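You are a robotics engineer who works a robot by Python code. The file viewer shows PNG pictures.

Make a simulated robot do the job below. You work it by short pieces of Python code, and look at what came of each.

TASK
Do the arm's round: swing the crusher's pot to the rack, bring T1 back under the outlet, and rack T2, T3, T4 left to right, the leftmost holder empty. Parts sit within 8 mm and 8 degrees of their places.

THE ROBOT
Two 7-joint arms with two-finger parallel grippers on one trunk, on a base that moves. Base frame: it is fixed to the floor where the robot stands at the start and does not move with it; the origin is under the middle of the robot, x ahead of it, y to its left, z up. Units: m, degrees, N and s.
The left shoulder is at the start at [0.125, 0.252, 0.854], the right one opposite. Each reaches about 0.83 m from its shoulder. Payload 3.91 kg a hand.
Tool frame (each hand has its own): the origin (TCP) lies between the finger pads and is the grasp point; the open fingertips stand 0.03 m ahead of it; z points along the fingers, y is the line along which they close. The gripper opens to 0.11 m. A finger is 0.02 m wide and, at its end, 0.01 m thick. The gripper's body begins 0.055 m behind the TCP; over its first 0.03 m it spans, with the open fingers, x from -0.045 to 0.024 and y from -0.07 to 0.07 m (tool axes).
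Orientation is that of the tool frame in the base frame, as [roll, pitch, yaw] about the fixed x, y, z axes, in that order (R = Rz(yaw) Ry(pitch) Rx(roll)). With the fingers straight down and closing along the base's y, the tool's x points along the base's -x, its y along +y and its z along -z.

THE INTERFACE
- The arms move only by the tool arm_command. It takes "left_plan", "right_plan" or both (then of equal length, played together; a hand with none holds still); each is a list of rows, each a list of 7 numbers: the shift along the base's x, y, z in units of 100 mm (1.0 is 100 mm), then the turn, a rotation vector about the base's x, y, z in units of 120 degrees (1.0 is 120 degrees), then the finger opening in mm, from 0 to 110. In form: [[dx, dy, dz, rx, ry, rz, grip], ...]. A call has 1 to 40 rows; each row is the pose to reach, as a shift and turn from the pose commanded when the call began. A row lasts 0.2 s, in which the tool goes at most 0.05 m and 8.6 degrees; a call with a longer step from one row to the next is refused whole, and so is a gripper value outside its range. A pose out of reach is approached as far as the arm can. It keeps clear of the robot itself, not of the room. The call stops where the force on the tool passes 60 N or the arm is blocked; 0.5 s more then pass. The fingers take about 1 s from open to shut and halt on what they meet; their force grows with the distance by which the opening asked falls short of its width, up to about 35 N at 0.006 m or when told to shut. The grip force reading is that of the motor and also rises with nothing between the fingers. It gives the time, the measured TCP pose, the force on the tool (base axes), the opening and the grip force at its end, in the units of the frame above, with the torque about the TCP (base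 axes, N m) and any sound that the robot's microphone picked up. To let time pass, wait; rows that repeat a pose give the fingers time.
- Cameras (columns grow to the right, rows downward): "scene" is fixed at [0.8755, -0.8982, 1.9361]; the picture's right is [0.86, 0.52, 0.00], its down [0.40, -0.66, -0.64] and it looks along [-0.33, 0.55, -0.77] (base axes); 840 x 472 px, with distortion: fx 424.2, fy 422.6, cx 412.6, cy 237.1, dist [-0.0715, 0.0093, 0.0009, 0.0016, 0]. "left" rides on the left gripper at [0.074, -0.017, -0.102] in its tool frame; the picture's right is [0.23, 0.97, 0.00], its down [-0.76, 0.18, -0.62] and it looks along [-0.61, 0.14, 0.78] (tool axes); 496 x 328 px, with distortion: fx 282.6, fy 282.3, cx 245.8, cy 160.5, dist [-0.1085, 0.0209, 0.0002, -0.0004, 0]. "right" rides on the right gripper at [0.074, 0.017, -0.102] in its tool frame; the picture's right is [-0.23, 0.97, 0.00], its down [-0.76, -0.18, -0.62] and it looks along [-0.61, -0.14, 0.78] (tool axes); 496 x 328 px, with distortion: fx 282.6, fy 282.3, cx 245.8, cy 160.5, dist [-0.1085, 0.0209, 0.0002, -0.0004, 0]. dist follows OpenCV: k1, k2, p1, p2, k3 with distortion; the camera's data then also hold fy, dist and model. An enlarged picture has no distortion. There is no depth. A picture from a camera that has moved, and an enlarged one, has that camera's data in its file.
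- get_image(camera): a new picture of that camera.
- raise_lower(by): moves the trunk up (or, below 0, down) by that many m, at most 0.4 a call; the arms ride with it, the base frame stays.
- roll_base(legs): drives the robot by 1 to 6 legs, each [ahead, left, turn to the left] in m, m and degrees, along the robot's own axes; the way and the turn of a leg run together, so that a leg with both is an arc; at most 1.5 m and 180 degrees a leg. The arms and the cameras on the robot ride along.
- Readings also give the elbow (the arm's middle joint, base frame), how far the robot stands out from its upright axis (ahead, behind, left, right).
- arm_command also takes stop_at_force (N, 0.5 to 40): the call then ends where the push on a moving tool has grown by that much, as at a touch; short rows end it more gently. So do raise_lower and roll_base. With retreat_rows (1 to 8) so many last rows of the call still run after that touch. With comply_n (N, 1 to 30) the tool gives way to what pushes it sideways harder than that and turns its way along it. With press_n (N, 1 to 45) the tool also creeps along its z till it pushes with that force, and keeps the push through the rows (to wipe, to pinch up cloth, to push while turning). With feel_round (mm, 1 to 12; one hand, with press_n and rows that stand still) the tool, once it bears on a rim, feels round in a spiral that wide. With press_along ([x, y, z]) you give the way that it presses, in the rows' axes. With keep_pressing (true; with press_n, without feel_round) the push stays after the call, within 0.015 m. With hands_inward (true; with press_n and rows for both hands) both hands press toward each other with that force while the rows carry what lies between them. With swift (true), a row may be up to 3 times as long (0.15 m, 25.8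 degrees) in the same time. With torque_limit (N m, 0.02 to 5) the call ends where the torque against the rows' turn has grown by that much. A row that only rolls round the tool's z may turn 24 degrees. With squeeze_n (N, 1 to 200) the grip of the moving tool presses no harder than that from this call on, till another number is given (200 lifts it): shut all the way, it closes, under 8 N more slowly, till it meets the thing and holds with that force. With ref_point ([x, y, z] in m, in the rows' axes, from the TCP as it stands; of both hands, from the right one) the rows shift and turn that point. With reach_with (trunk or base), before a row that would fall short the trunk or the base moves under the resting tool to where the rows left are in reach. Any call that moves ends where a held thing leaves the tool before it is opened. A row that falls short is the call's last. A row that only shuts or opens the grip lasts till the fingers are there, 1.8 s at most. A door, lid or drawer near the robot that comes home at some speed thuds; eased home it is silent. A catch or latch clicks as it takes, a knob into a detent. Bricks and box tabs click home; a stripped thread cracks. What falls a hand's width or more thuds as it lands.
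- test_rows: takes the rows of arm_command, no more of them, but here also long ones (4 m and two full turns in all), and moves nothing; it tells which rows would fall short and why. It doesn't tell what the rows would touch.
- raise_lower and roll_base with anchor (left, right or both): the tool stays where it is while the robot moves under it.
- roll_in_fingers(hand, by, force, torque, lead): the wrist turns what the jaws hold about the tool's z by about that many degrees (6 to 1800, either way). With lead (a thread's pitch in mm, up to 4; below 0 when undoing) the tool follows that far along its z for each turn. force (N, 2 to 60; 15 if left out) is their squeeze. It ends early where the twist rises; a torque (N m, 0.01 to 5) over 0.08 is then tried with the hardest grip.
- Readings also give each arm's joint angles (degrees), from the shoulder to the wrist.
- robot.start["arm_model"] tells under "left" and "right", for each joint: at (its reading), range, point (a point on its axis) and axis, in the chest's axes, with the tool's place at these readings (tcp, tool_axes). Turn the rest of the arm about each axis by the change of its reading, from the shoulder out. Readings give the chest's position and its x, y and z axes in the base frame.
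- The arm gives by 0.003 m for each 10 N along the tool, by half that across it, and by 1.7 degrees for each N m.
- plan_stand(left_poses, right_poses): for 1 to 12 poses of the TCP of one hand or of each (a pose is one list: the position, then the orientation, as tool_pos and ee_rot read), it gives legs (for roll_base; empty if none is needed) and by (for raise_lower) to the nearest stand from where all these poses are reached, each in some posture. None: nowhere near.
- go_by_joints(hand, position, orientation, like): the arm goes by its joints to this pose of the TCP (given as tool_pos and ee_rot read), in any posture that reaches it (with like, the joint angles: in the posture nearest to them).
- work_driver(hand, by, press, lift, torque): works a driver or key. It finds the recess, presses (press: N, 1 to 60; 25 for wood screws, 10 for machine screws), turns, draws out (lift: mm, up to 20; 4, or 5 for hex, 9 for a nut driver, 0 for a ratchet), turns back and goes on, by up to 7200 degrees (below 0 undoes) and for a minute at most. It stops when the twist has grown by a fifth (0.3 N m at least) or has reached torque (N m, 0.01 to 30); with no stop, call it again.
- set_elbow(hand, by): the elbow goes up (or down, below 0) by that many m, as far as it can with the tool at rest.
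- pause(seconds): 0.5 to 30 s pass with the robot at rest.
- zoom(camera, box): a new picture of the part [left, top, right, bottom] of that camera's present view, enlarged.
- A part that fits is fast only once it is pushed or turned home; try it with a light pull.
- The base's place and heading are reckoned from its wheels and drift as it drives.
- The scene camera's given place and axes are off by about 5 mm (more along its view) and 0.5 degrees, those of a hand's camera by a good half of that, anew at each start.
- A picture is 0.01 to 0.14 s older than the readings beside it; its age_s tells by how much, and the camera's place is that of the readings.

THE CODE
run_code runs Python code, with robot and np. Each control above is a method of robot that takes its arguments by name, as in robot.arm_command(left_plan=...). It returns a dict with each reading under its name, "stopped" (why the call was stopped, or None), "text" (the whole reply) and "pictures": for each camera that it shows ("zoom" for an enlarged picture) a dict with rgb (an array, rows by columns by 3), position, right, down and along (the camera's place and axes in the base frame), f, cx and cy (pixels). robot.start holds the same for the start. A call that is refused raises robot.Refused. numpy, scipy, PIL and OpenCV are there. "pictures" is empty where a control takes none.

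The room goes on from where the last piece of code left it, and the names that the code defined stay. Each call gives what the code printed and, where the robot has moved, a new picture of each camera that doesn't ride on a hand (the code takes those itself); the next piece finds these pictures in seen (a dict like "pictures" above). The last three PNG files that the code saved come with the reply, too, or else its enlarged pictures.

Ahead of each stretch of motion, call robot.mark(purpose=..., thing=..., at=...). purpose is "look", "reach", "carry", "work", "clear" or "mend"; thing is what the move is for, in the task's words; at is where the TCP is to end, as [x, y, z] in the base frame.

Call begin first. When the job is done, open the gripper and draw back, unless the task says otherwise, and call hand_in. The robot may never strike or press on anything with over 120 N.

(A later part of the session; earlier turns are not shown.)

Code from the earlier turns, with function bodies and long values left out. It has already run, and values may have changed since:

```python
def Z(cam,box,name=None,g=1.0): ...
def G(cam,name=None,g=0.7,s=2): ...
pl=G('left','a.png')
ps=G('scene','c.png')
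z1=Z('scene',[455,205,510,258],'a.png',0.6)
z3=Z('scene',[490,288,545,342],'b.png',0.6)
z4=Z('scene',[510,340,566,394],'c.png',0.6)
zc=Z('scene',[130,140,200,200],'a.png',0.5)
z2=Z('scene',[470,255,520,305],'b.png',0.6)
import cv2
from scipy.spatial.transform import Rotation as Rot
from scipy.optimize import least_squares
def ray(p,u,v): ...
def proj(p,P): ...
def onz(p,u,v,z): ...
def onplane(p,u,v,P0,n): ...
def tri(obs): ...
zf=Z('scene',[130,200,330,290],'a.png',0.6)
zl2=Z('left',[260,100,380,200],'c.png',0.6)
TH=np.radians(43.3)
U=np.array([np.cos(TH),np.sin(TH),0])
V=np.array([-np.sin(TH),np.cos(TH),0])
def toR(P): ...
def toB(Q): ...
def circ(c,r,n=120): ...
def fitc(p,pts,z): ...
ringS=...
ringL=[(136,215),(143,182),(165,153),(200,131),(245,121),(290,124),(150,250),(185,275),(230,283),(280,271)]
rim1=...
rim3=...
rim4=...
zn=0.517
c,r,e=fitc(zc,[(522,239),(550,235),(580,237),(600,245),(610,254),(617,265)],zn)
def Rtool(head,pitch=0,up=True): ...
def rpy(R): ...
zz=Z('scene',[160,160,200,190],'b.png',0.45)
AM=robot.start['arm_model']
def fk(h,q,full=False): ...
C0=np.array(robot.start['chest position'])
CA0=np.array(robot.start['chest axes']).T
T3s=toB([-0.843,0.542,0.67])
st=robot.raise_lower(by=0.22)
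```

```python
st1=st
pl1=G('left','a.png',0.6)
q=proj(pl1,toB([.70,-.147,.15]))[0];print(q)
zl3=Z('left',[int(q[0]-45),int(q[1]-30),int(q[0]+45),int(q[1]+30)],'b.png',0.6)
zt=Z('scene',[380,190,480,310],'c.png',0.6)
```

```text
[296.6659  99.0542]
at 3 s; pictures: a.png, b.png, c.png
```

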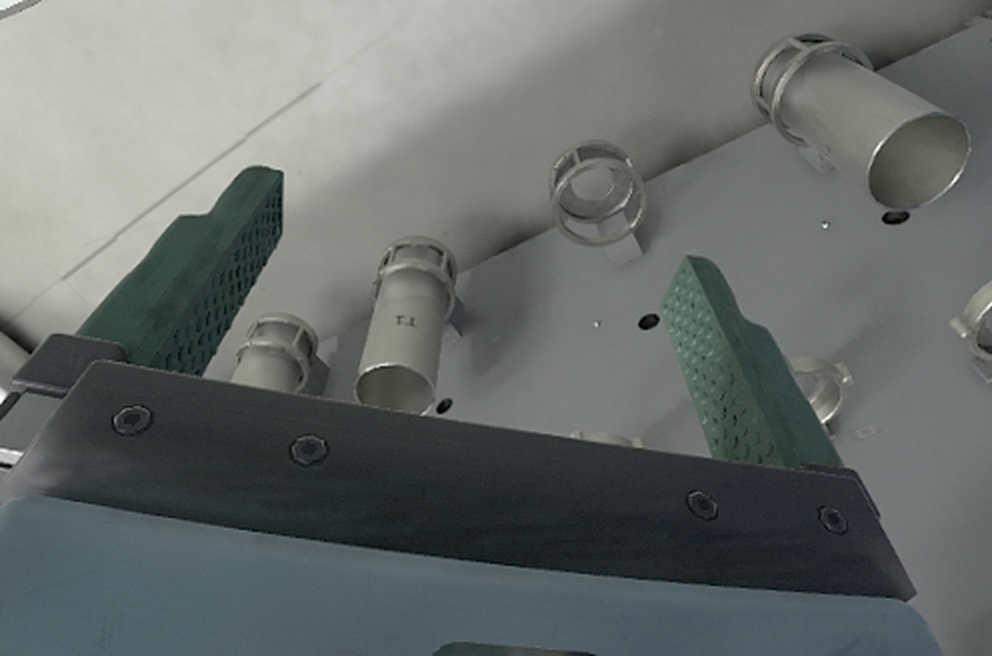

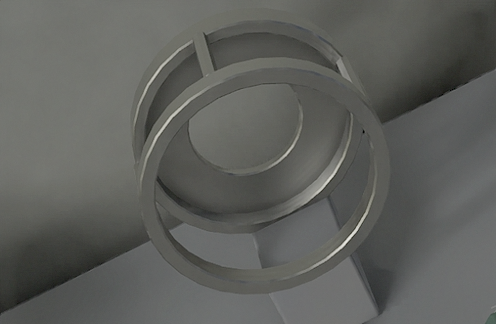

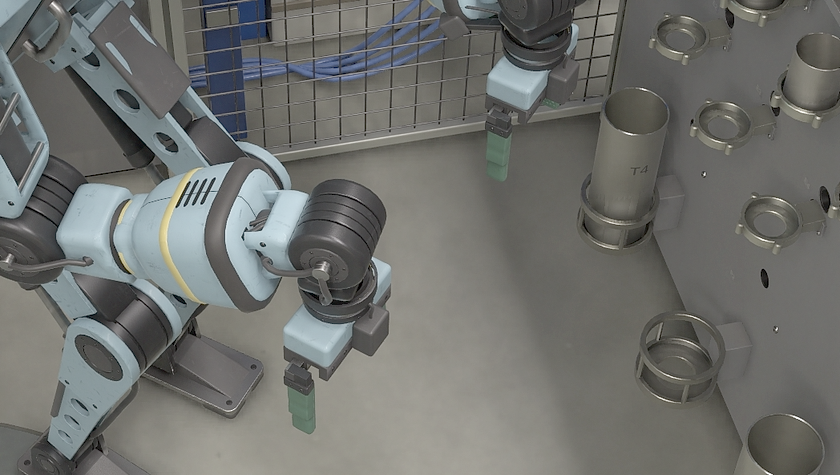

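```python
zl4=Z('left',[395,48,495,120],'a.png',0.6)
zl5=Z('left',[165,112,255,212],'b.png',0.6)
zl6=Z('left',[270,125,350,180],'c.png',0.6)
for h in('left','right'):
    print(proj(zt,np.array(st[h+'_tool_pos'])+[0,-.062,-.03]))
ringL3=[(260,58),(205,75),(160,115),(142,165),(148,230),(190,277),(255,294),(320,277),(370,230),(391,165),(375,110),(325,69)]
for z in (.16,.17,.18,.19):
    c,r,e=fitc(zl3,ringL3,z);c2,r2,e2=fitc(zl2,ringL,z);print(z,toR(c),round(r,4),round(e,4),toR(c2),round(r2,4))
```

```text
[[492.0658 162.9176]]
[[302.7287 415.3091]]
0.16 [ 0.7057 -0.1434  0.16  ] 0.0572 0.0017 [ 0.7151 -0.145   0.16  ] 0.058
0.17 [ 0.7003 -0.1426  0.17  ] 0.0562 0.0017 [ 0.7063 -0.1438  0.17  ] 0.0565
0.18 [ 0.6949 -0.1419  0.18  ] 0.0553 0.0016 [ 0.6976 -0.1426  0.18  ] 0.055
0.19 [ 0.6894 -0.1412  0.19  ] 0.0543 0.0016 [ 0.6888 -0.1415  0.19  ] 0.0535
at 3 s; pictures: a.png, b.png, c.png
```

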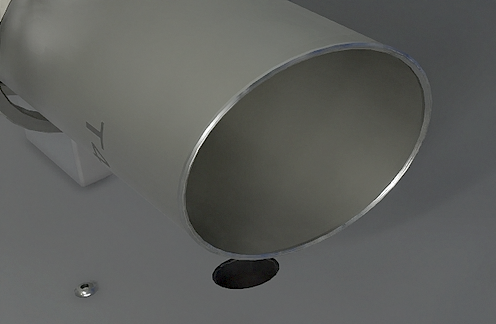

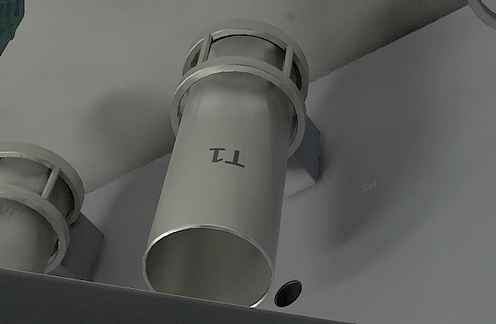

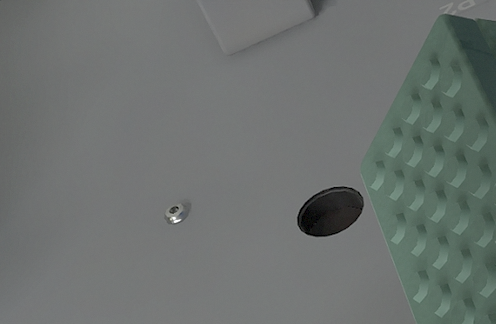

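```python
def corr(p,c):
    # c: rotvec(3, camera axes), shift(3, camera axes)
    M=np.c_[p['right'],p['down'],p['along']];u_,s_,vt=np.linalg.svd(M);M=u_@vt
    M2=M@cv2.Rodrigues(np.array(c[:3],float))[0]
    q=dict(p);q['right'],q['down'],q['along']=M2.T;q['position']=np.array(p['position'])+M@np.array(c[3:]);return q
rim1L=[(350,41),(300,53),(245,87),(200,140),(180,195),(192,237),(240,260),(300,249),(360,217),(410,165),(433,105),(410,60)]
rim3L=[(203,224),(170,231),(148,248),(142,265),(150,285),(240,234),(266,255),(275,275),(267,295)]
def cres(p,pts,c,r):
    return np.array([np.linalg.norm(onz(p,u,v,c[2])[:2]-c[:2])-r for u,v in pts])
def res(x):
    cs,cl=x[:6],x[6:12];X=x[12:24].reshape(4,3);ring=x[24:28];r1=x[28:30];r3=x[30:32];zr,rr=x[32:34];uw,th=x[34:36]
    S=lambda p:corr(p,cs);L=lambda p:corr(p,cl)
    o=[cs[:3]/np.radians(.5),cs[3:]/[.005,.005,.008],cl[:3]/np.radians(.3),cl[3:]/.003]
    for h,uv in(('left',(498,179)),('right',(305,431))):
        o.append((proj(S(zt),np.array(st1[h+'_tool_pos'])+[0,-.064,-.029])[0]-uv)/2)
    for i,ob in enumerate([[(S(z2),631,51),(L(zl6),330,211.5)],[(S(z2),657,173),(L(zl6),175,211)],[(S(z1),593,261),(L(zl4),85,290),(L(pl),478,187.3)],[(S(z3),599.5,150.5),(L(zl5),288.5,293.5)]]):
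        for p,u,v in ob:o.append((proj(p,X[i])[0]-[u,v])/1.5)
    o+= [cres(S(z2),ringS,ring[:3],ring[3])/.0015,cres(L(zl2),ringL,ring[:3],ring[3])/.0015,cres(L(zl3),ringL3,ring[:3],ring[3])/.0015]
    o+= [cres(S(z1),rim1,np.r_[r1,zr],rr)/.001,cres(L(zl4),rim1L,np.r_[r1,zr],rr)/.001,cres(S(z3),rim3,np.r_[r3,zr],rr)/.001,cres(L(zl5),rim3L,np.r_[r3,zr],rr)/.001]
    n=np.array([np.cos(th),np.sin(th),0])
    o.append(np.array([onz(p,u,v,0)@n-uw for p,u,v in[(S(z2),392,5),(S(z2),578,440),(S(z4),526,470),(L(zl3),2,313),(L(zl3),490,67),(L(zl2),2,240),(L(zl2),490,29),(L(zl5),460,8),(L(zl5),90,191)]])/.003)
    return np.concatenate(o)
x0=np.r_[np.zeros(12),toB([.79,-.14,.33]),toB([.79,-.2,.3]),toB([.79,.05,.3]),toB([.79,-.4,.33]),toB([.7,-.14,.18]),.055,toB([.7,.12,0])[:2],toB([.7,-.4,0])[:2],.32,.043,.79,TH]
s=least_squares(res,x0);x=s.x;print(s.cost,len(s.fun))
CS,CL=x[:6].copy(),x[6:12].copy()
print(np.degrees(CS[:3]),CS[3:],np.degrees(CL[:3]),CL[3:])
print(toR(x[12:24].reshape(4,3)));print('ring',toR(x[24:27]),x[27]);print('T4',toR([*x[28:30],x[32]]),'T1',toR([*x[30:32],x[32]]),x[33],'wall',x[34],np.degrees(x[35]))
S=lambda p:corr(p,CS)
c,r,e=fitc(S(z4),rim4,x[32]);print('T2',toR(c),r)
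a=onz(S(zf),125,317,0);b=onz(S(zf),696,228,0);print(toR(a),toR(b),np.degrees(np.arctan2(*(b-a)[[1,0]])))
P0=(a+b)/2
for n,(u,v) in dict(TL=(38,114),TR=(572,52),BL=(260,447),BR=(738,382),s1=(14,144),s2=(612,72),s3=(217,435),s4=(758,362)).items():
    print(n,toR(onplane(S(zc),u,v,P0,V)))
```

```text
27.4443637480652 122
[ 0.3076 -0.1295 -0.1825] [-0.0006 -0.0043  0.0092] [ 0.0587 -0.2431 -0.1617] [-0.0003 -0.0022 -0.0031]
[[ 0.7741 -0.1428  0.3024]
 [ 0.7733 -0.1973  0.2693]
 [ 0.7719  0.0565  0.2712]
 [ 0.7756 -0.3989  0.3008]]
ring [ 0.6866 -0.1423  0.1868] 0.05393911222228118
T4 [0.6876 0.1122 0.3531] T1 [ 0.689  -0.3991  0.3531] 0.04229441224876589 wall 0.7851409940799309 43.41396199821419
T2 [ 0.6897 -0.6503  0.3531] 0.04238207356137412
[-1.1287  0.4611 -0.    ] [-0.3333  0.4595 -0.    ] 43.189373766236486
TL [-0.9647  0.4603  0.7797]
TR [-0.6739  0.4603  0.7777]
BL [-0.9685  0.4603  0.5152]
BR [-0.6767  0.4603  0.5153]
s1 [-0.9868  0.4603  0.7617]
s2 [-0.6582  0.4603  0.7608]
s3 [-0.9874  0.4603  0.5296]
s4 [-0.6591  0.4603  0.5295]
at 3 s; pictures: none, as the robot has not moved
```

```python
def Rof(st,h):return Rot.from_euler('xyz',st[h+'_ee_rot'],degrees=True).as_matrix()
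def Pof(st,h):return np.array(st[h+'_tool_pos'])
def chest(st):return np.array(st['chest position']),np.array(st['chest axes']).T
def ik(h,P,R,C,CA,q0,w=.002):
    lo,hi=np.array(AM[h]['range']).T
    Pc=CA.T@(P-C);Rc=CA.T@R;q0=np.clip(np.array(q0,float),lo+1,hi-1)
    def f(q):
        p,T=fk(h,q);return np.r_[(p-Pc)*1000,np.degrees(Rot.from_matrix(T@Rc.T).as_rotvec())*3,w*(q-q0)]
    s=least_squares(f,q0,bounds=(lo,hi));return s.x,np.linalg.norm(s.fun[:6])
def row(P0,R0,P,R,g):
    return [float(v) for v in np.r_[(P-P0)*10,np.degrees(Rot.from_matrix(R@R0.T).as_rotvec())/120,g]]
C,CA=chest(st)
for h,sg in(('left',1),('right',-1)):
    P=np.array([.44,sg*.21,.68]);R=Rtool(0,0,False)
    r=robot.test_rows(**{h+'_plan':[row(Pof(st,h),Rof(st,h),P,R,110)]});print(r['text'],list(r.keys()))
    for j2 in(0,15):
        q,e=ik(h,P,R,C,CA,[10,j2,0,90,0,25,0]);print(q,e)
        q0=np.array(st[h+'_joint angles'])
        print(np.array([C+CA@fk(h,q0+(q-q0)*t)[0] for t in np.linspace(0,1,5)]), C+CA@fk(h,q,True)[2][3])
```

```text
every row is in reach ['stopped', 'text', 'every row is in reach', 'pictures']
[  5.0375  -5.9424  -2.3396 105.1391  -2.7383  10.9668  -3.6675] 5.3619626297035923e-05
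[[0.4164 0.2053 0.6574]
 [0.4588 0.1734 0.6278]
 [0.4844 0.1684 0.6274]
 [0.4804 0.1854 0.6473]
 [0.44   0.21   0.68  ]] [-0.0458  0.217   0.7676]
[  5.0465  -5.7323  -2.5155 105.139   -1.4182  10.9587  -4.8525] 6.620020535233846e-05
[[0.4164 0.2053 0.6574]
 [0.4584 0.1724 0.6278]
 [0.4839 0.1667 0.6274]
 [0.4802 0.1839 0.6473]
 [0.44   0.21   0.68  ]] [-0.0458  0.2182  0.7675]
every row is in reach ['stopped', 'text', 'every row is in reach', 'pictures']
[  5.0423  -5.7495  -2.2586 105.1714  -2.6481  10.9428  -3.5469] 5.358008704225113e-05
[[ 0.4047 -0.1466  0.6437]
 [ 0.4471 -0.1424  0.6139]
 [ 0.4735 -0.1533  0.6142]
 [ 0.4734 -0.1781  0.6389]
 [ 0.44   -0.21    0.68  ]] [-0.0459 -0.2167  0.7676]
[  5.051   -5.5406  -2.4337 105.1712  -1.3314  10.9351  -4.7293] 6.599865174411682e-05
[[ 0.4047 -0.1466  0.6437]
 [ 0.4469 -0.1414  0.6139]
 [ 0.4731 -0.1516  0.6142]
 [ 0.4732 -0.1766  0.6389]
 [ 0.44   -0.21    0.68  ]] [-0.0459 -0.2178  0.7675]
at 3 s; pictures: scene
```

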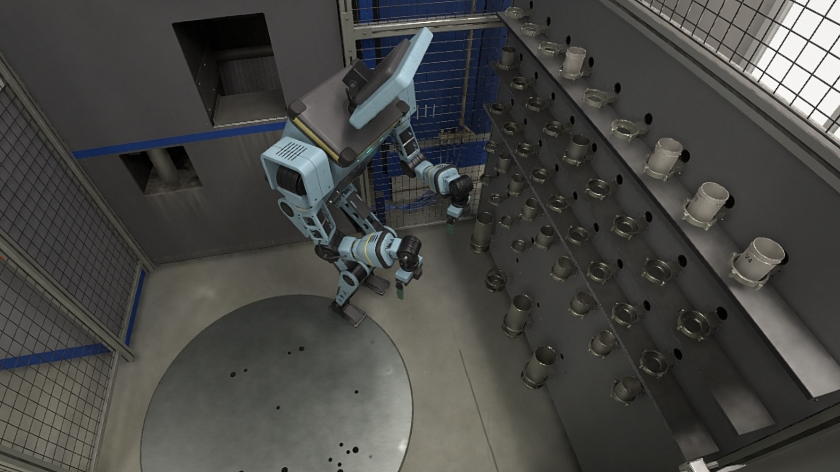

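```python
def rpose(st):
    x,y,h=st['robot x, y, heading'];q=toR([x,y,0]);return np.array([q[0],q[1],h-np.degrees(TH)])
def R2(d):t=np.radians(d);return np.array([[np.cos(t),-np.sin(t)],[np.sin(t),np.cos(t)]])
def Vm(d):
    t=np.radians(d)
    if abs(t)<1e-6:return np.eye(2)
    return np.array([[np.sin(t),-(1-np.cos(t))],[1-np.cos(t),np.sin(t)]])/t
def leg(a,b):
    a=np.array(a,float);b=np.array(b,float);d=b[2]-a[2]
    w=np.linalg.solve(Vm(d),R2(-a[2])@(b[:2]-a[:2]));return [round(float(w[0]),4),round(float(w[1]),4),round(float(d),2)]
FP=np.array([(.467,.28),(.467,-.22),(.14,.381),(0,.32),(.1,-.311),(-.308,.2),(-.308,-.2)])
def sweep(way,FP=FP):
    for a,b in zip(way[:-1],way[1:]):
        l=leg(a,b);pts=[]
        for t in np.linspace(0,1,30):
            c=np.array(a[:2])+R2(a[2])@Vm(l[2]*t)@np.array(l[:2])*t
            pts.append(c+FP@R2(a[2]+l[2]*t).T)
        pts=np.vstack(pts);print(l,'u',pts[:,0].min().round(3),pts[:,0].max().round(3),'v',pts[:,1].min().round(3),pts[:,1].max().round(3))
a=rpose(st)
for mid in([-.3,-.25,0],[-.4,-.3,10],[-.5,-.27,0],[-.35,-.3,20]):
    sweep([a,mid,[-.64,-.11,90]]);print()
```

```text
[-0.1903, -0.3545, 43.4] u -0.608 0.532 v -0.561 0.36
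[-0.1571, 0.377, 90.0] u -1.021 0.177 v -0.561 0.453

[-0.3076, -0.4203, 53.4] u -0.738 0.532 v -0.589 0.36
[-0.0095, 0.3323, 80.0] u -1.021 0.103 v -0.589 0.413

[-0.373, -0.4493, 43.4] u -0.808 0.532 v -0.581 0.36
[0.0157, 0.2356, 90.0] u -1.021 0.008 v -0.581 0.413

[-0.2967, -0.3872, 63.4] u -0.708 0.532 v -0.593 0.36
[-0.0114, 0.3691, 70.0] u -1.021 0.164 v -0.593 0.409
at 3 s; pictures: none, as the robot has not moved
```

```python
way=[rpose(st),[-.33,-.25,5],[-.6,-.27,68],[-.64,-.13,90]]
sweep(way)
st=robot.roll_base(legs=[leg(a,b) for a,b in zip(way[:-1],way[1:])]);print(st['text'],rpose(st))
pl=G('left','a.png',0.6);pr=G('right','b.png',0.6)
```

```text
[-0.2359, -0.3581, 48.4] u -0.654 0.532 v -0.551 0.36
[-0.2409, 0.1521, 63.0] u -0.901 0.154 v -0.63 0.304
[0.1306, 0.0664, 22.0] u -1.021 -0.221 v -0.63 0.337
t: 11.1
left_tool_pos: [-0.8017, -0.3859, 0.6592]
left_ee_rot: [-180.0, 0.0, -46.4]
left_force: [0.4, 0.2, -0.4]
left_torque: [0.0, -0.01, 0.01]
left_opening: 0.1099
left_gripper_force: 0.0
left_joint angles: [38.7, 12.8, -18.9, 110.3, 15.7, -112.4, 23.8]
left_elbow: [-0.6951, -0.658, 0.756]
right_tool_pos: [-0.539, -0.1502, 0.6447]
right_ee_rot: [-179.9, 0.1, -46.4]
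right_force: [0.0, 0.2, 0.4]
right_torque: [-0.03, 0.03, 0.03]
right_opening: 0.11
right_gripper_force: 0.1
right_joint angles: [33.9, -4.3, -14.9, 108.2, -3.8, -111.8, 13.7]
right_elbow: [-0.2877, -0.3108, 0.7493]
trunk travel left (down, up): [-0.341, 0.173]
robot x, y, heading: [-0.3623, -0.5477, 133.7]
stands out: [0.467, 0.308, 0.381, 0.311]
chest position: [-0.4045, -0.505, 1.0885]
chest axes: [[-0.5897, 0.6187, -0.5191], [-0.724, -0.6898, 0.0002], [-0.358, 0.376, 0.8547]] [-0.6393 -0.1501 90.4   ]
at 11 s; pictures: scene, a.png, b.png
```

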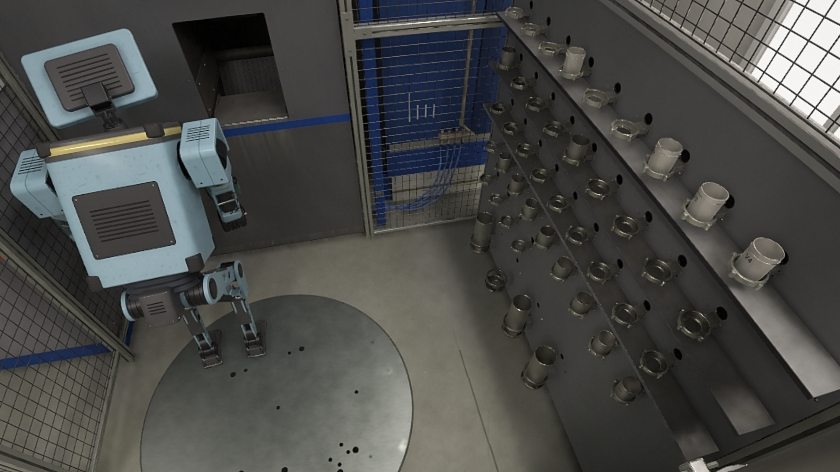

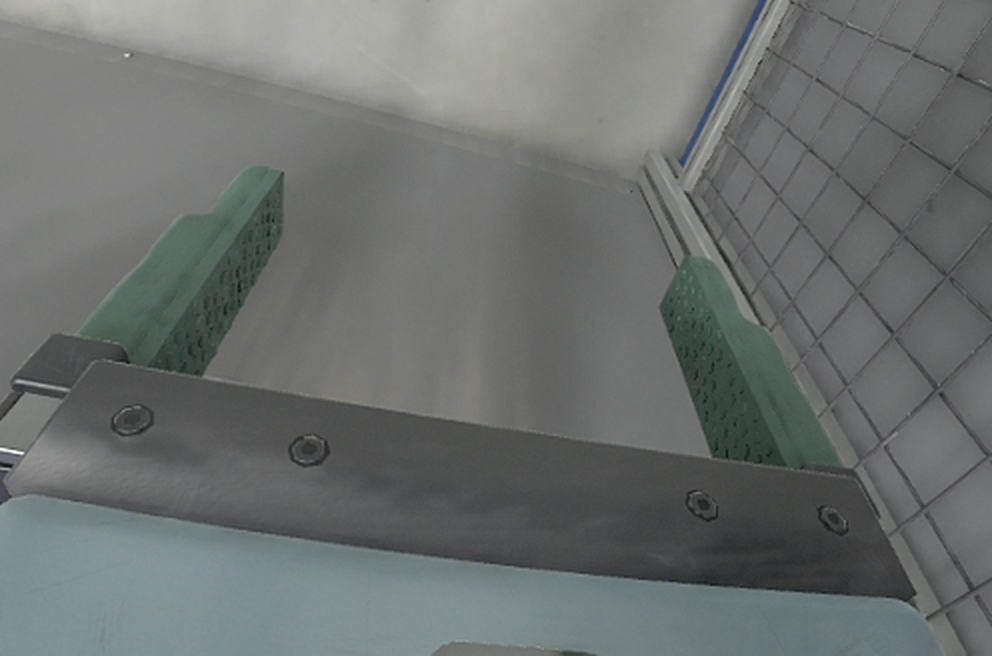

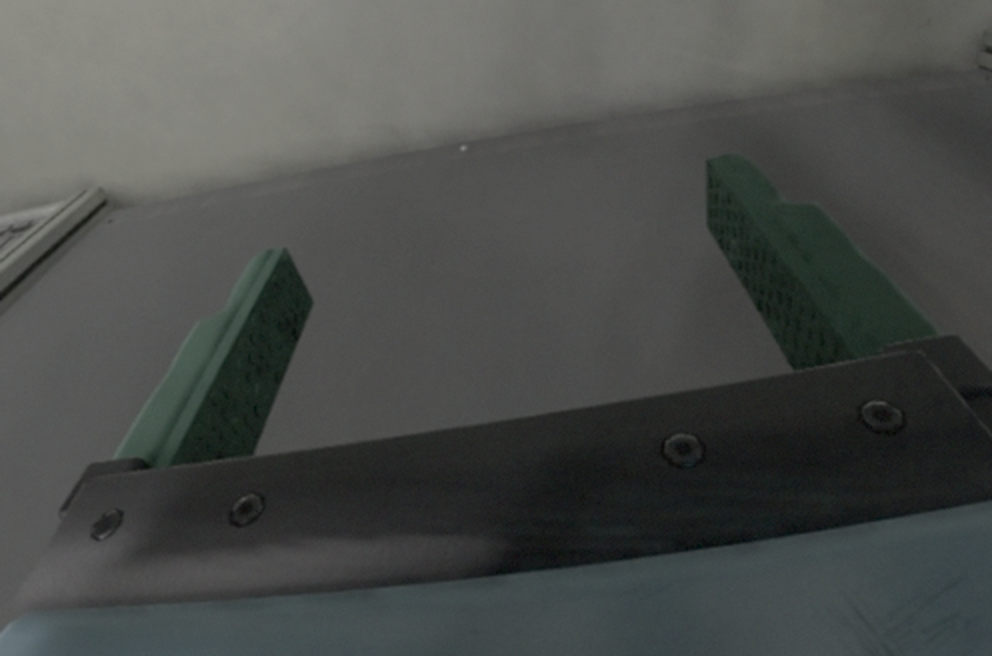

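```python
L=lambda p:corr(p,CL)
print(toR(onz(L(pl),5,13,0)),toR(onz(L(pl),315,89,0)))
def ease(n):
    t=np.arange(1,n+1)/n;return .5*t+.5*(3*t*t-2*t**3)
def path(P0,R0,g0,wps,step=.035,rstep=6.5,n=None,blend=.03):
    # wps: list of (P,R,g); polyline with rounded corners
    Ps=[P0]+[np.array(w[0],float) for w in wps];rv=[np.zeros(3)]+[Rot.from_matrix(w[1]@R0.T).as_rotvec() for w in wps];gs=[g0]+[w[2] for w in wps]
    X=np.c_[Ps,rv,gs]
    def ln(a,b):return max(np.linalg.norm(b[:3]-a[:3])/step,np.degrees(np.linalg.norm(b[3:6]-a[3:6]))/rstep,1e-6)
    D=[X[0]]
    for i in range(1,len(X)-1):
        la=np.linalg.norm(X[i,:3]-X[i-1,:3]);lb=np.linalg.norm(X[i+1,:3]-X[i,:3])
        A=X[i]+(X[i-1]-X[i])*min(.5,blend/max(la,1e-6));B=X[i]+(X[i+1]-X[i])*min(.5,blend/max(lb,1e-6))
        for t in np.linspace(0,1,9):D.append((1-t)**2*A+2*t*(1-t)*X[i]+t*t*B)
    D.append(X[-1]);D=np.array(D);sl=np.r_[0,np.cumsum([ln(a,b) for a,b in zip(D[:-1],D[1:])])]
    if n is None:n=max(2,int(np.ceil(sl[-1])))
    Y=np.array([np.interp(ease(n)*sl[-1],sl,D[:,k]) for k in range(7)]).T
    return [[float(v) for v in np.r_[(y[:3]-P0)*10,np.degrees(y[3:6])/120,np.clip(y[6],0,110)]] for y in Y]
GR={'left':110,'right':110}
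def show(st,hs=('left','right')):
    print('t',st['t'],'stopped',st['stopped'],'base',rpose(st),[l for l in st['text'].split('\n') if 'sound' in l.lower() or 'hear' in l.lower()])
    for h in hs:
        R=Rof(st,h)
        print(h,'room',toR(Pof(st,h)),'z',toR(R[:,2]),'x',toR(R[:,0]),'F',toR(st[h+'_force']).round(1),'T',toR(st[h+'_torque']).round(2),'open',st[h+'_opening'],st[h+'_gripper_force'],st[h+'_joint angles'])
def plans(left=None,right=None,**k):
    d={h:w for h,w in(('left',left),('right',right)) if w}
    n=k.pop('n',None) or max(len(path(Pof(st,h),Rof(st,h),GR[h],w,**k)) for h,w in d.items())
    return {h+'_plan':path(Pof(st,h),Rof(st,h),GR[h],w,n=n,**k) for h,w in d.items()}
def move(left=None,right=None,opt={},**k):
    global st
    pl_=plans(left,right,**k)
    t=robot.test_rows(**pl_)
    if 'every row is in reach' not in t['text']:print('NOT MOVED',t['text']);raise RuntimeError('reach')
    st=robot.arm_command(**pl_,**opt)
    for kk,v in pl_.items():GR[kk[:-5]]=v[-1][6]
    show(st,[kk[:-5] for kk in pl_])
def RT(head,pitch=0):return Rtool(head+np.degrees(TH),pitch,False)
move(left=[(toB([-.846,.30,.66]),RT(90,52),110)])
pn1=G('left','a.png',0.6)
```

```text
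[-0.2317  0.4519  0.    ] [-1.0979  0.4789  0.    ]
t 12.7 stopped None base [-0.6395 -0.1496 90.4   ] []
left room [-0.8452  0.3012  0.6594] z [ 0.      0.6198 -0.7848] x [ 0.     -0.7848 -0.6198] F [-0.3  0.3 -1. ] T [0.03 0.02 0.01] open 0.1099 0.1 [23.9, 17.4, -22.1, 119.4, -4.3, -71.2, 28.6]
at 13 s; pictures: scene, a.png
```

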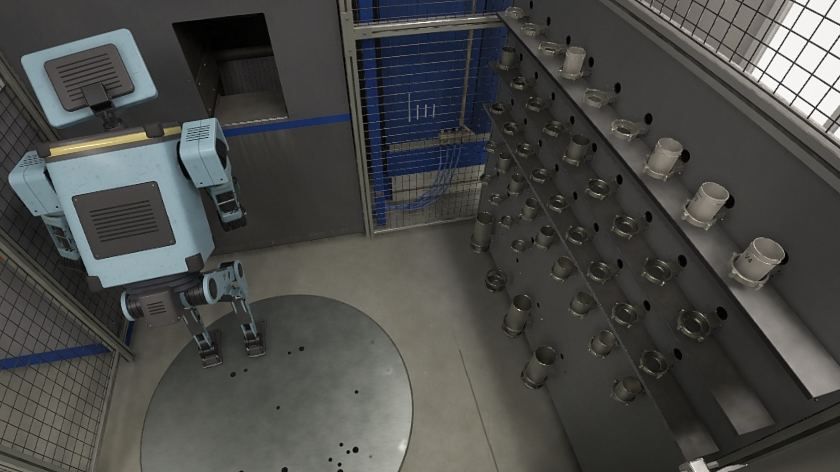

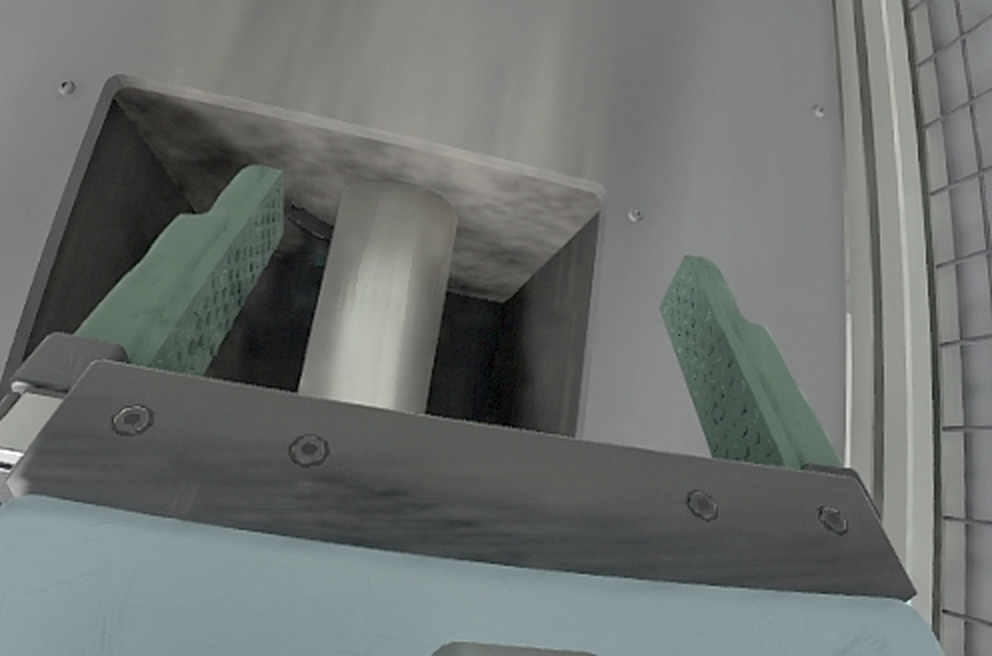

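```python
zn1=Z('left',[125,70,245,150],'a.png',0.5)
zn2=Z('left',[15,20,105,80],'b.png',0.6)
zn3=Z('left',[240,80,360,160],'c.png',0.6)
```

```text
at 13 s; pictures: a.png, b.png, c.png
```

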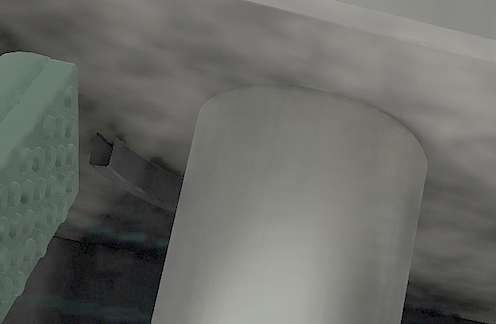

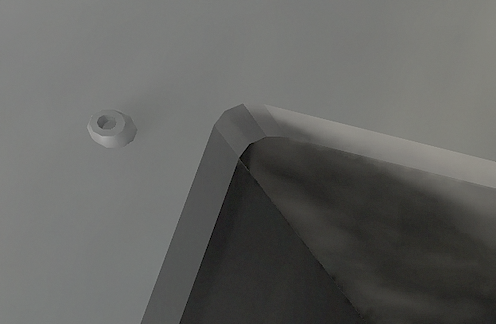

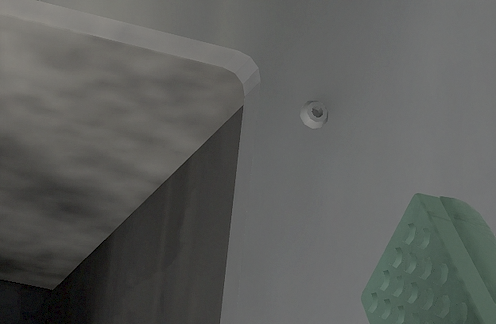

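```python
for z in(.52,.5295,.54):
    a=onz(L(zn2),107,122,z);b=onz(L(zn3),317,112,z);print(z,toR(a),toR(b),np.linalg.norm(a-b))
def cyl(p,e1,e2,r=.0425):
    # vertical cylinder from silhouette points on both edges
    az=lambda e:np.array([np.arctan2(*(toR(ray(p,u,v)[1])[[1,0]])) for u,v in e])
    a1,a2=az(e1),az(e2);m=(a1.mean()+a2.mean())/2;d=r/np.sin(abs(a1.mean()-a2.mean())/2)
    return toR(p['position'])[:2]+d*np.array([np.cos(m),np.sin(m)]),np.degrees(a1).round(2),np.degrees(a2).round(2)
print(cyl(L(zn1),[(197,120),(152,320)],[(427,170),(402,320)]))
for z in(.505,.51,.515):
    c,r,e=fitc(L(zn1),[(200,109),(215,96),(245,87),(280,85),(320,90),(360,102),(400,123),(420,143)],z);print(toR(c),r)
C,CA=chest(st)
P=toB([-.846,.34,.675]);R=RT(89)
q,e=ik('left',P,R,C,CA,[10,0,-8,95,0,15,0]);print(q,e)
q0=np.array(st['left_joint angles']);print(toR([C+CA@fk('left',q0+(q-q0)*t)[0] for t in np.linspace(0,1,5)]))
```

```text
0.52 [-0.5934  0.4903  0.52  ] [-0.9584  0.5055  0.52  ] 0.3652710123912322
0.5295 [-0.6062  0.4731  0.5295] [-0.9511  0.4875  0.5295] 0.34524048893547227
0.54 [-0.6202  0.4541  0.54  ] [-0.9431  0.4675  0.54  ] 0.3231014893264744
(array([-0.8019,  0.5646]), array([80.18, 80.23]), array([92.73, 92.79]))
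[-0.7991  0.6107  0.505 ] 0.04671264265919271
[-0.7999  0.5992  0.51  ] 0.045471864737906584
[-0.8006  0.5876  0.515 ] 0.044231086815706415
[13.2599 -5.0358 -2.7034 98.6241 -1.9936  9.1979 -3.6487] 2.4701731187530254e-05
[[-0.8429  0.3008  0.66  ]
 [-0.8257  0.3318  0.6598]
 [-0.8216  0.3506  0.6645]
 [-0.8296  0.3542  0.6705]
 [-0.846   0.34    0.6751]]
at 13 s; pictures: none, as the robot has not moved
```

```python
P=toB([-.81,.34,.68]);R=RT(88)
q,e=ik('left',P,R,C,CA,[13,-8,-3,98,0,12,0]);print(q,e)
st=robot.go_by_joints(hand='left',position=[float(v) for v in P],orientation=[float(v) for v in rpy(R)],like=[float(v) for v in q]);show(st)
pn2=G('left','a.png',0.6)
```

```text
[13.0871 -9.0272 -4.5912 98.6604 -4.8102  8.9276 -5.2385] 1.322534711552172e-05
Traceback (most recent call last):
  File "code20", line 4, in <module>
    st=robot.go_by_joints(hand='left',position=[float(v) for v in P],orientation=[float(v) for v in rpy(R)],like=[float(v) for v in q]);show(st)
Refused: it found no way there; nothing moved
at 13 s; pictures: scene
```

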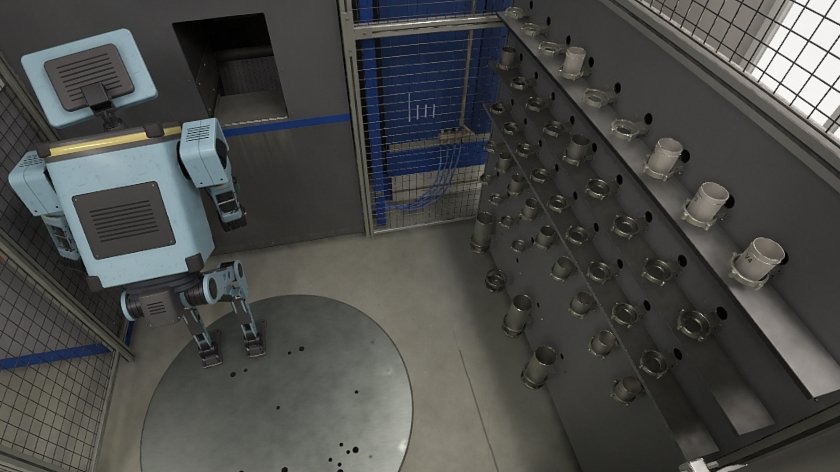

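```python
def ik2(h,P,R,C,CA,q0,ey):
    # ey: wanted elbow distance from the chest's midplane
    lo,hi=np.array(AM[h]['range']).T
    Pc=CA.T@(P-C);Rc=CA.T@R;q0=np.clip(np.array(q0,float),lo+1,hi-1)
    def f(q):
        p,T,pts=fk(h,q,True);return np.r_[(p-Pc)*1000,np.degrees(Rot.from_matrix(T@Rc.T).as_rotvec())*3,(abs(pts[3][1])-ey)*20]
    s=least_squares(f,q0,bounds=(lo,hi));return s.x,np.linalg.norm(s.fun[:6])
print(rpy(R))
print(robot.test_rows(**plans(left=[(P,R,110),(toB([-.802,.56,.68]),R,110)]))['text'])
for ey in(.27,.30,.33):
    q,e=ik2('left',P,R,C,CA,[13,5,-15,98,40,25,-40],ey);print(q,e)
    try:
        st=robot.go_by_joints(hand='left',position=[float(v) for v in P],orientation=[float(v) for v in rpy(R)],like=[float(v) for v in q]);show(st);break
    except robot.Refused as ex:print(ex)
pn2=G('left','a.png',0.6)
```

```text
[-131.3   90.     0. ]
every row is in reach
[ 15.7684   4.6581 -17.6144  98.647   64.9569  17.5484 -64.2639] 4.594465810267215e-13
t 15.7 stopped None base [-0.6395 -0.1496 90.4   ] []
left room [-0.8113  0.3409  0.6802] z [0.0332 0.9994 0.0008] x [-0.0015  0.0008 -1.    ] F [1.2 0.2 0.3] T [-0.02 -0.01 -0.02] open 0.1099 0.0 [15.7, 4.4, -17.5, 98.8, 64.9, 17.4, -64.5]
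right room [-0.4952  0.2592  0.644 ] z [ 0.0017  0.0018 -1.    ] x [ 0.0052 -1.     -0.0017] F [0.1 0.2 0.1] T [-0.01 -0.    0.02] open 0.11 0.1 [33.9, -4.3, -14.9, 108.3, -3.8, -111.8, 13.7]
at 16 s; pictures: scene, a.png
```

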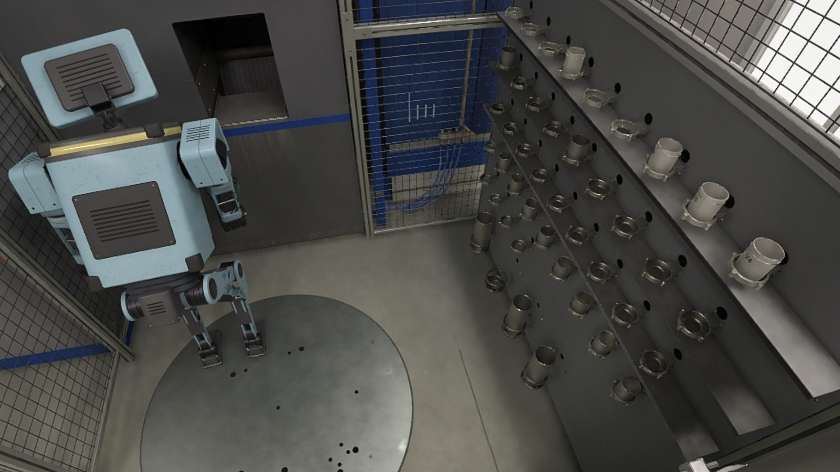

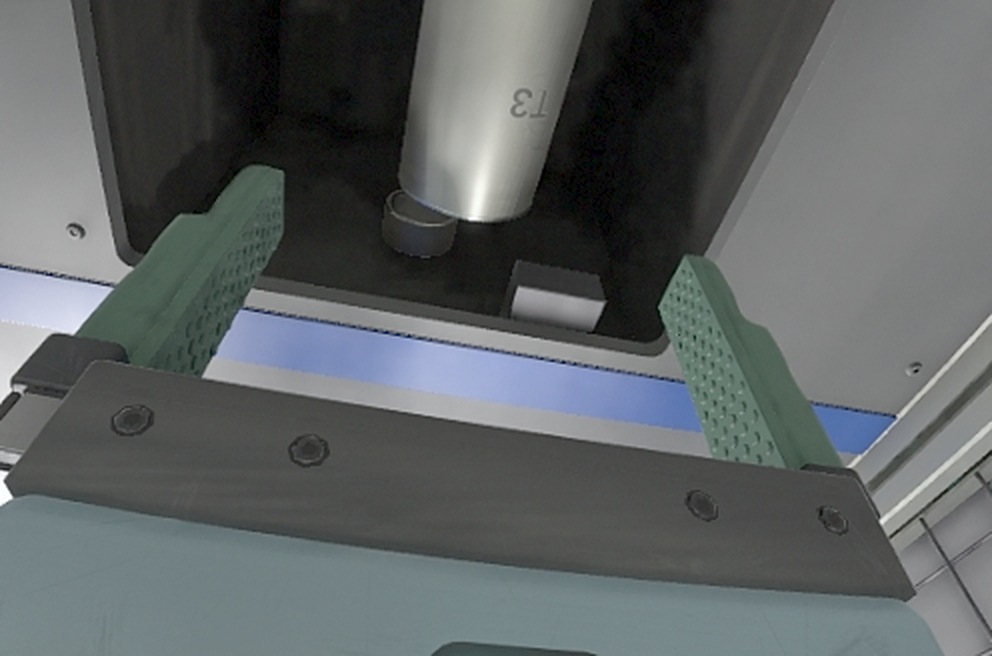

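```python
zo1=Z('left',[180,70,280,136],'a.png',0.5)
zo2=Z('left',[240,110,350,185],'b.png',0.5)
zo3=Z('left',[20,85,110,145],'c.png',0.5)
zo4=Z('left',[160,0,340,120])
print(cyl(L(pn2),[(211.5,2),(199.5,85)],[(296,2),(269,95)]))
```

```text
(array([-0.8012,  0.5619]), array([83.51, 83.68]), array([98.49, 98.77]))
at 16 s; pictures: a.png, b.png, c.png
```

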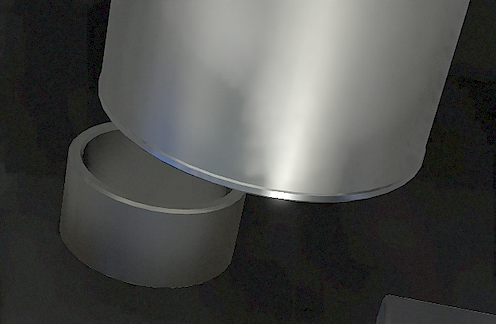

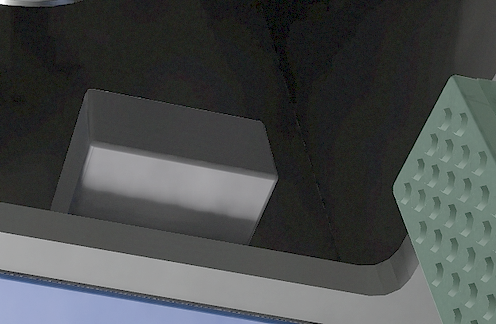

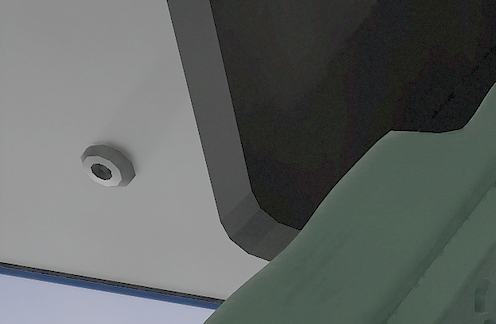

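```python
rimT3=[(103,105),(122,131),(160,161),(200,179),(240,192),(280,200),(320,202),(360,199),(400,187),(420,168)]
for z in(.73,.735,.74,.745):
    c,r,e=fitc(L(zo1),rimT3,z);print('rim',toR(c),round(r,4),round(e,4))
outl=[(105,122),(85,129),(71,143),(69,162),(85,184),(115,201),(150,210),(190,213),(222,208),(243,196)]
for z in(.75,.755,.76,.765,.77):
    c,r,e=fitc(L(zo1),outl,z);print('outlet',toR(c),round(r,4),round(e,4))
outt=[(60,230),(70,252),(95,271),(130,283),(165,288),(200,284),(225,268)]
for z in(.775,.78,.785,.79):
    c,r,e=fitc(L(zo1),outt,z);print('outlet top',toR(c),round(r,4),round(e,4))
nW=toB([np.cos(np.radians(87.9)),np.sin(np.radians(87.9)),0])
for v in(.46,.465):
    PW=toB([-.78,v,0])
    print('top edge',toR(onplane(L(zo2),2,230,PW,nW)),toR(onplane(L(zo2),360,293,PW,nW)),'screw',toR(onplane(L(zo3),101,171,PW-.004*nW,nW)),'sides',toR(onplane(L(zo3),168,2,PW,nW)),toR(onplane(L(pn2),422,2,PW,nW)),toR(onplane(L(zn2),141,320,PW,nW)))
print('block',[toR(onz(L(zo2),u,v,.765)) for u,v in[(88,90),(263,121),(278,178),(92,145)]])
print('arc end',toR(onz(L(zn1),114,135,.521)),toR(onz(L(zn1),96,131,.521)))
for z in(.511,.515):
    c,r,e=fitc(S(zc),[(416,345),(432,356),(460,361),(495,354),(530,335),(548,313),(551,298)],z);print('T3',toR(c),r,e)
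    c,r,e=fitc(S(zz),[(375,160),(410,153),(450,150),(490,154),(520,164),(540,178),(555,204)],z);print('arc inner',toR(c),r,e,toR(onz(S(zz),555,204,z)),toR(onz(S(zz),578,198,z)))
```

```text
rim [-0.8002  0.5088  0.73  ] 0.035 0.0004
rim [-0.8004  0.5195  0.735 ] 0.0364 0.0005
rim [-0.8006  0.5303  0.74  ] 0.0378 0.0005
rim [-0.8008  0.541   0.745 ] 0.0392 0.0005
outlet [-0.7794  0.5146  0.75  ] 0.0205 0.0005
outlet [-0.7789  0.5241  0.755 ] 0.0212 0.0005
outlet [-0.7784  0.5335  0.76  ] 0.0219 0.0005
outlet [-0.7779  0.543   0.765 ] 0.0226 0.0006
outlet [-0.7773  0.5524  0.77  ] 0.0233 0.0006
outlet top [-0.7791  0.5236  0.775 ] 0.0206 0.0002
outlet top [-0.7787  0.5319  0.78  ] 0.0212 0.0002
outlet top [-0.7782  0.5403  0.785 ] 0.0218 0.0002
outlet top [-0.7778  0.5486  0.79  ] 0.0224 0.0002
top edge [-0.8197  0.4615  0.7818] [-0.9111  0.4648  0.781 ] screw [-0.6237  0.4503  0.7673] sides [-0.6402  0.4549  0.7316] [-0.9186  0.4651  0.6013] [-0.6399  0.4549  0.5828]
top edge [-0.8203  0.4665  0.7858] [-0.9137  0.4699  0.785 ] screw [-0.6198  0.4551  0.771 ] sides [-0.6367  0.4597  0.7345] [-0.9213  0.4702  0.6013] [-0.6366  0.4597  0.5809]
block [array([-0.8364,  0.5053,  0.765 ]), array([-0.885 ,  0.5093,  0.765 ]), array([-0.886 ,  0.4836,  0.765 ]), array([-0.8375,  0.4804,  0.765 ])]
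arc end [-0.7209  0.6088  0.521 ] [-0.7139  0.6085  0.521 ]
T3 [-0.8527  0.5674  0.511 ] 0.04318360290324724 0.00048463793507068365
arc inner [-0.8251  0.5914  0.511 ] 0.054421208333327156 0.00013666932808975574 [-0.7728  0.606   0.511 ] [-0.7653  0.6077  0.511 ]
T3 [-0.8502  0.5623  0.515 ] 0.043062026668166276 0.00048327351779529903
arc inner [-0.8227  0.5862  0.515 ] 0.05426799449341987 0.00013628455837590148 [-0.7706  0.6008  0.515 ] [-0.763   0.6025  0.515 ]
at 16 s; pictures: none, as the robot has not moved
```

```python
def mark(p,t,Q):robot.mark(purpose=p,thing=t,at=[round(float(v),4) for v in toB(Q)])
g=np.array([-.8015,.559,.695]);R=RT(88)
mark('reach',"the crusher's pot (T3)",g)
move(left=[(toB([-.805,.46,.695]),R,110),(toB(g),R,110)],step=.025)
pg=G('left','a.png',0.6)
```

```text
t 18.4 stopped None base [-0.6395 -0.1496 90.4   ] []
left room [-0.7989  0.5583  0.6958] z [ 0.0366  0.9993 -0.0004] x [ 0.0017 -0.0004 -1.    ] F [-0.2  0.3  0.1] T [ 0.01 -0.03  0.03] open 0.1099 0.1 [54.5, 0.3, -20.0, 57.3, 62.4, 17.9, -52.8]
at 18 s; pictures: scene, a.png
```

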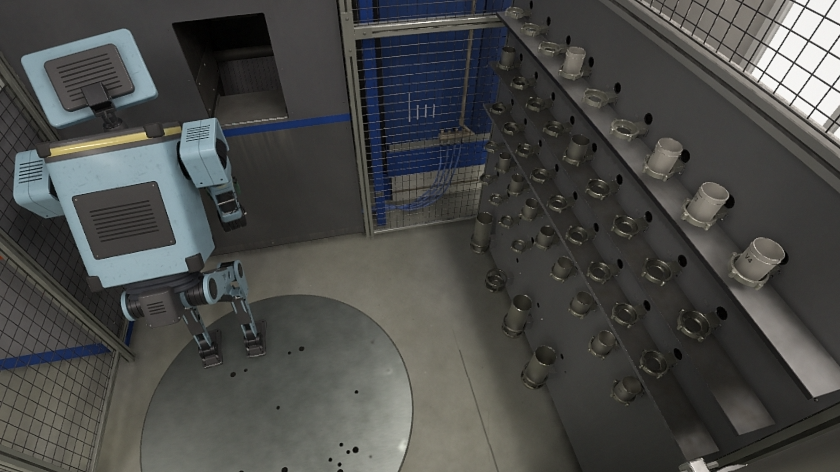

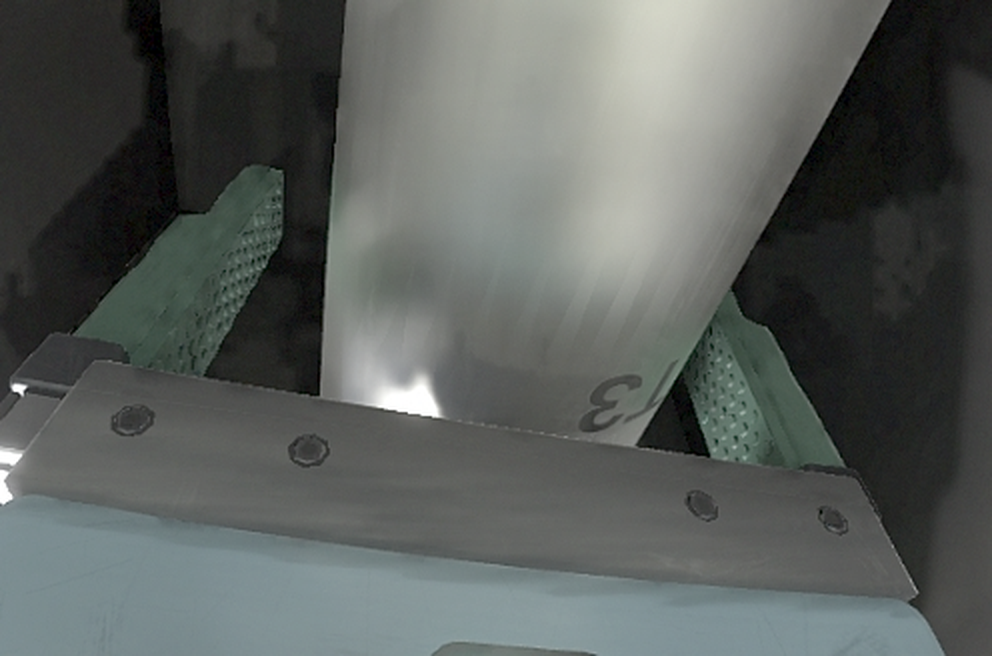

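```python
c=cyl(L(pg),[(172.5,2),(160.5,195)],[(445,2),(320,220)]);print(c)
du=float(np.clip(c[0][0]-toR(Pof(st,'left'))[0],-.003,.003));print(du)
d=toB([du,0,0])*10
st=robot.arm_command(left_plan=[[float(d[0]),float(d[1]),0,0,0,0,100],[float(d[0]),float(d[1]),0,0,0,0,70]]);GR['left']=70;show(st,['left'])
pg2=G('left','a.png',0.6)
```

```text
(array([-0.8006,  0.5648]), array([76.46, 76.85]), array([121.54, 121.58]))
-0.0017140330440316154
t 19.1 stopped None base [-0.6395 -0.1496 90.5   ] []
left room [-0.8022  0.557   0.6956] z [ 0.0332  0.9995 -0.0002] x [ 0.0017 -0.0002 -1.    ] F [-2.1  0.4  0.7] T [-0.    0.04  0.  ] open 0.0848 35.5 [54.4, 0.7, -20.1, 57.4, 62.3, 17.9, -52.4]
at 19 s; pictures: scene, a.png
```

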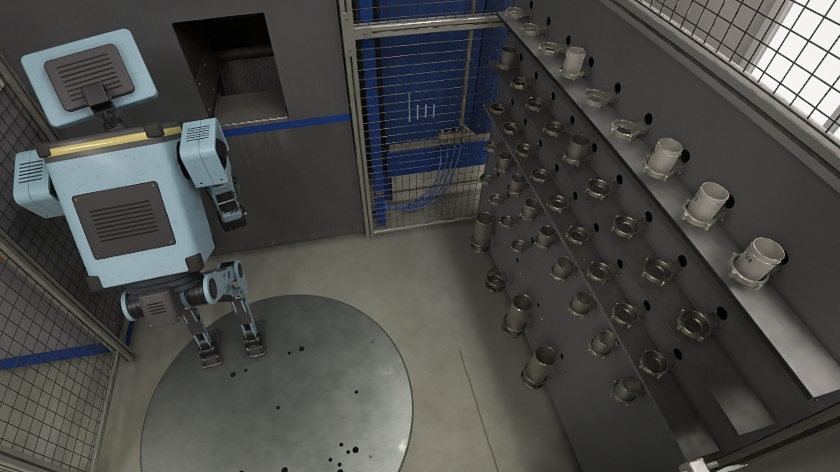

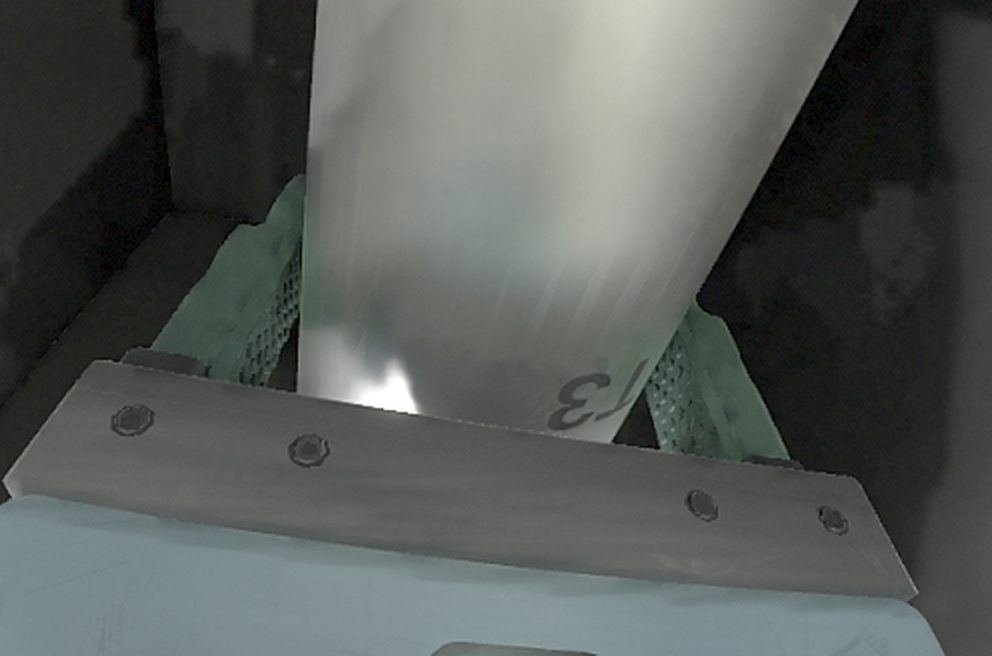

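```python
T3grip=dict(z=toR(Pof(st,'left'))[2])
mark('carry',"the crusher's pot (T3)",[.68,-.398,.30])
p0=toR(Pof(st,'left'));R=Rof(st,'left')
move(left=[(toB(p0+[0,0,.012]),R,70),(toB(p0+[0,-.012,.0135]),R,70)],n=3,blend=.006)
pg3=G('left','a.png',0.6)
```

```text
t 20.3 stopped None base [-0.6395 -0.1496 90.4   ] []
left room [-0.8009  0.5483  0.7071] z [ 0.0366  0.9993 -0.0016] x [ 0.0007 -0.0016 -1.    ] F [ 0.4 -0.5 -7.5] T [-0.02 -0.01  0.01] open 0.0849 35.0 [50.6, -0.9, -15.6, 64.6, 67.1, 13.8, -62.1]
at 20 s; pictures: scene, a.png
```

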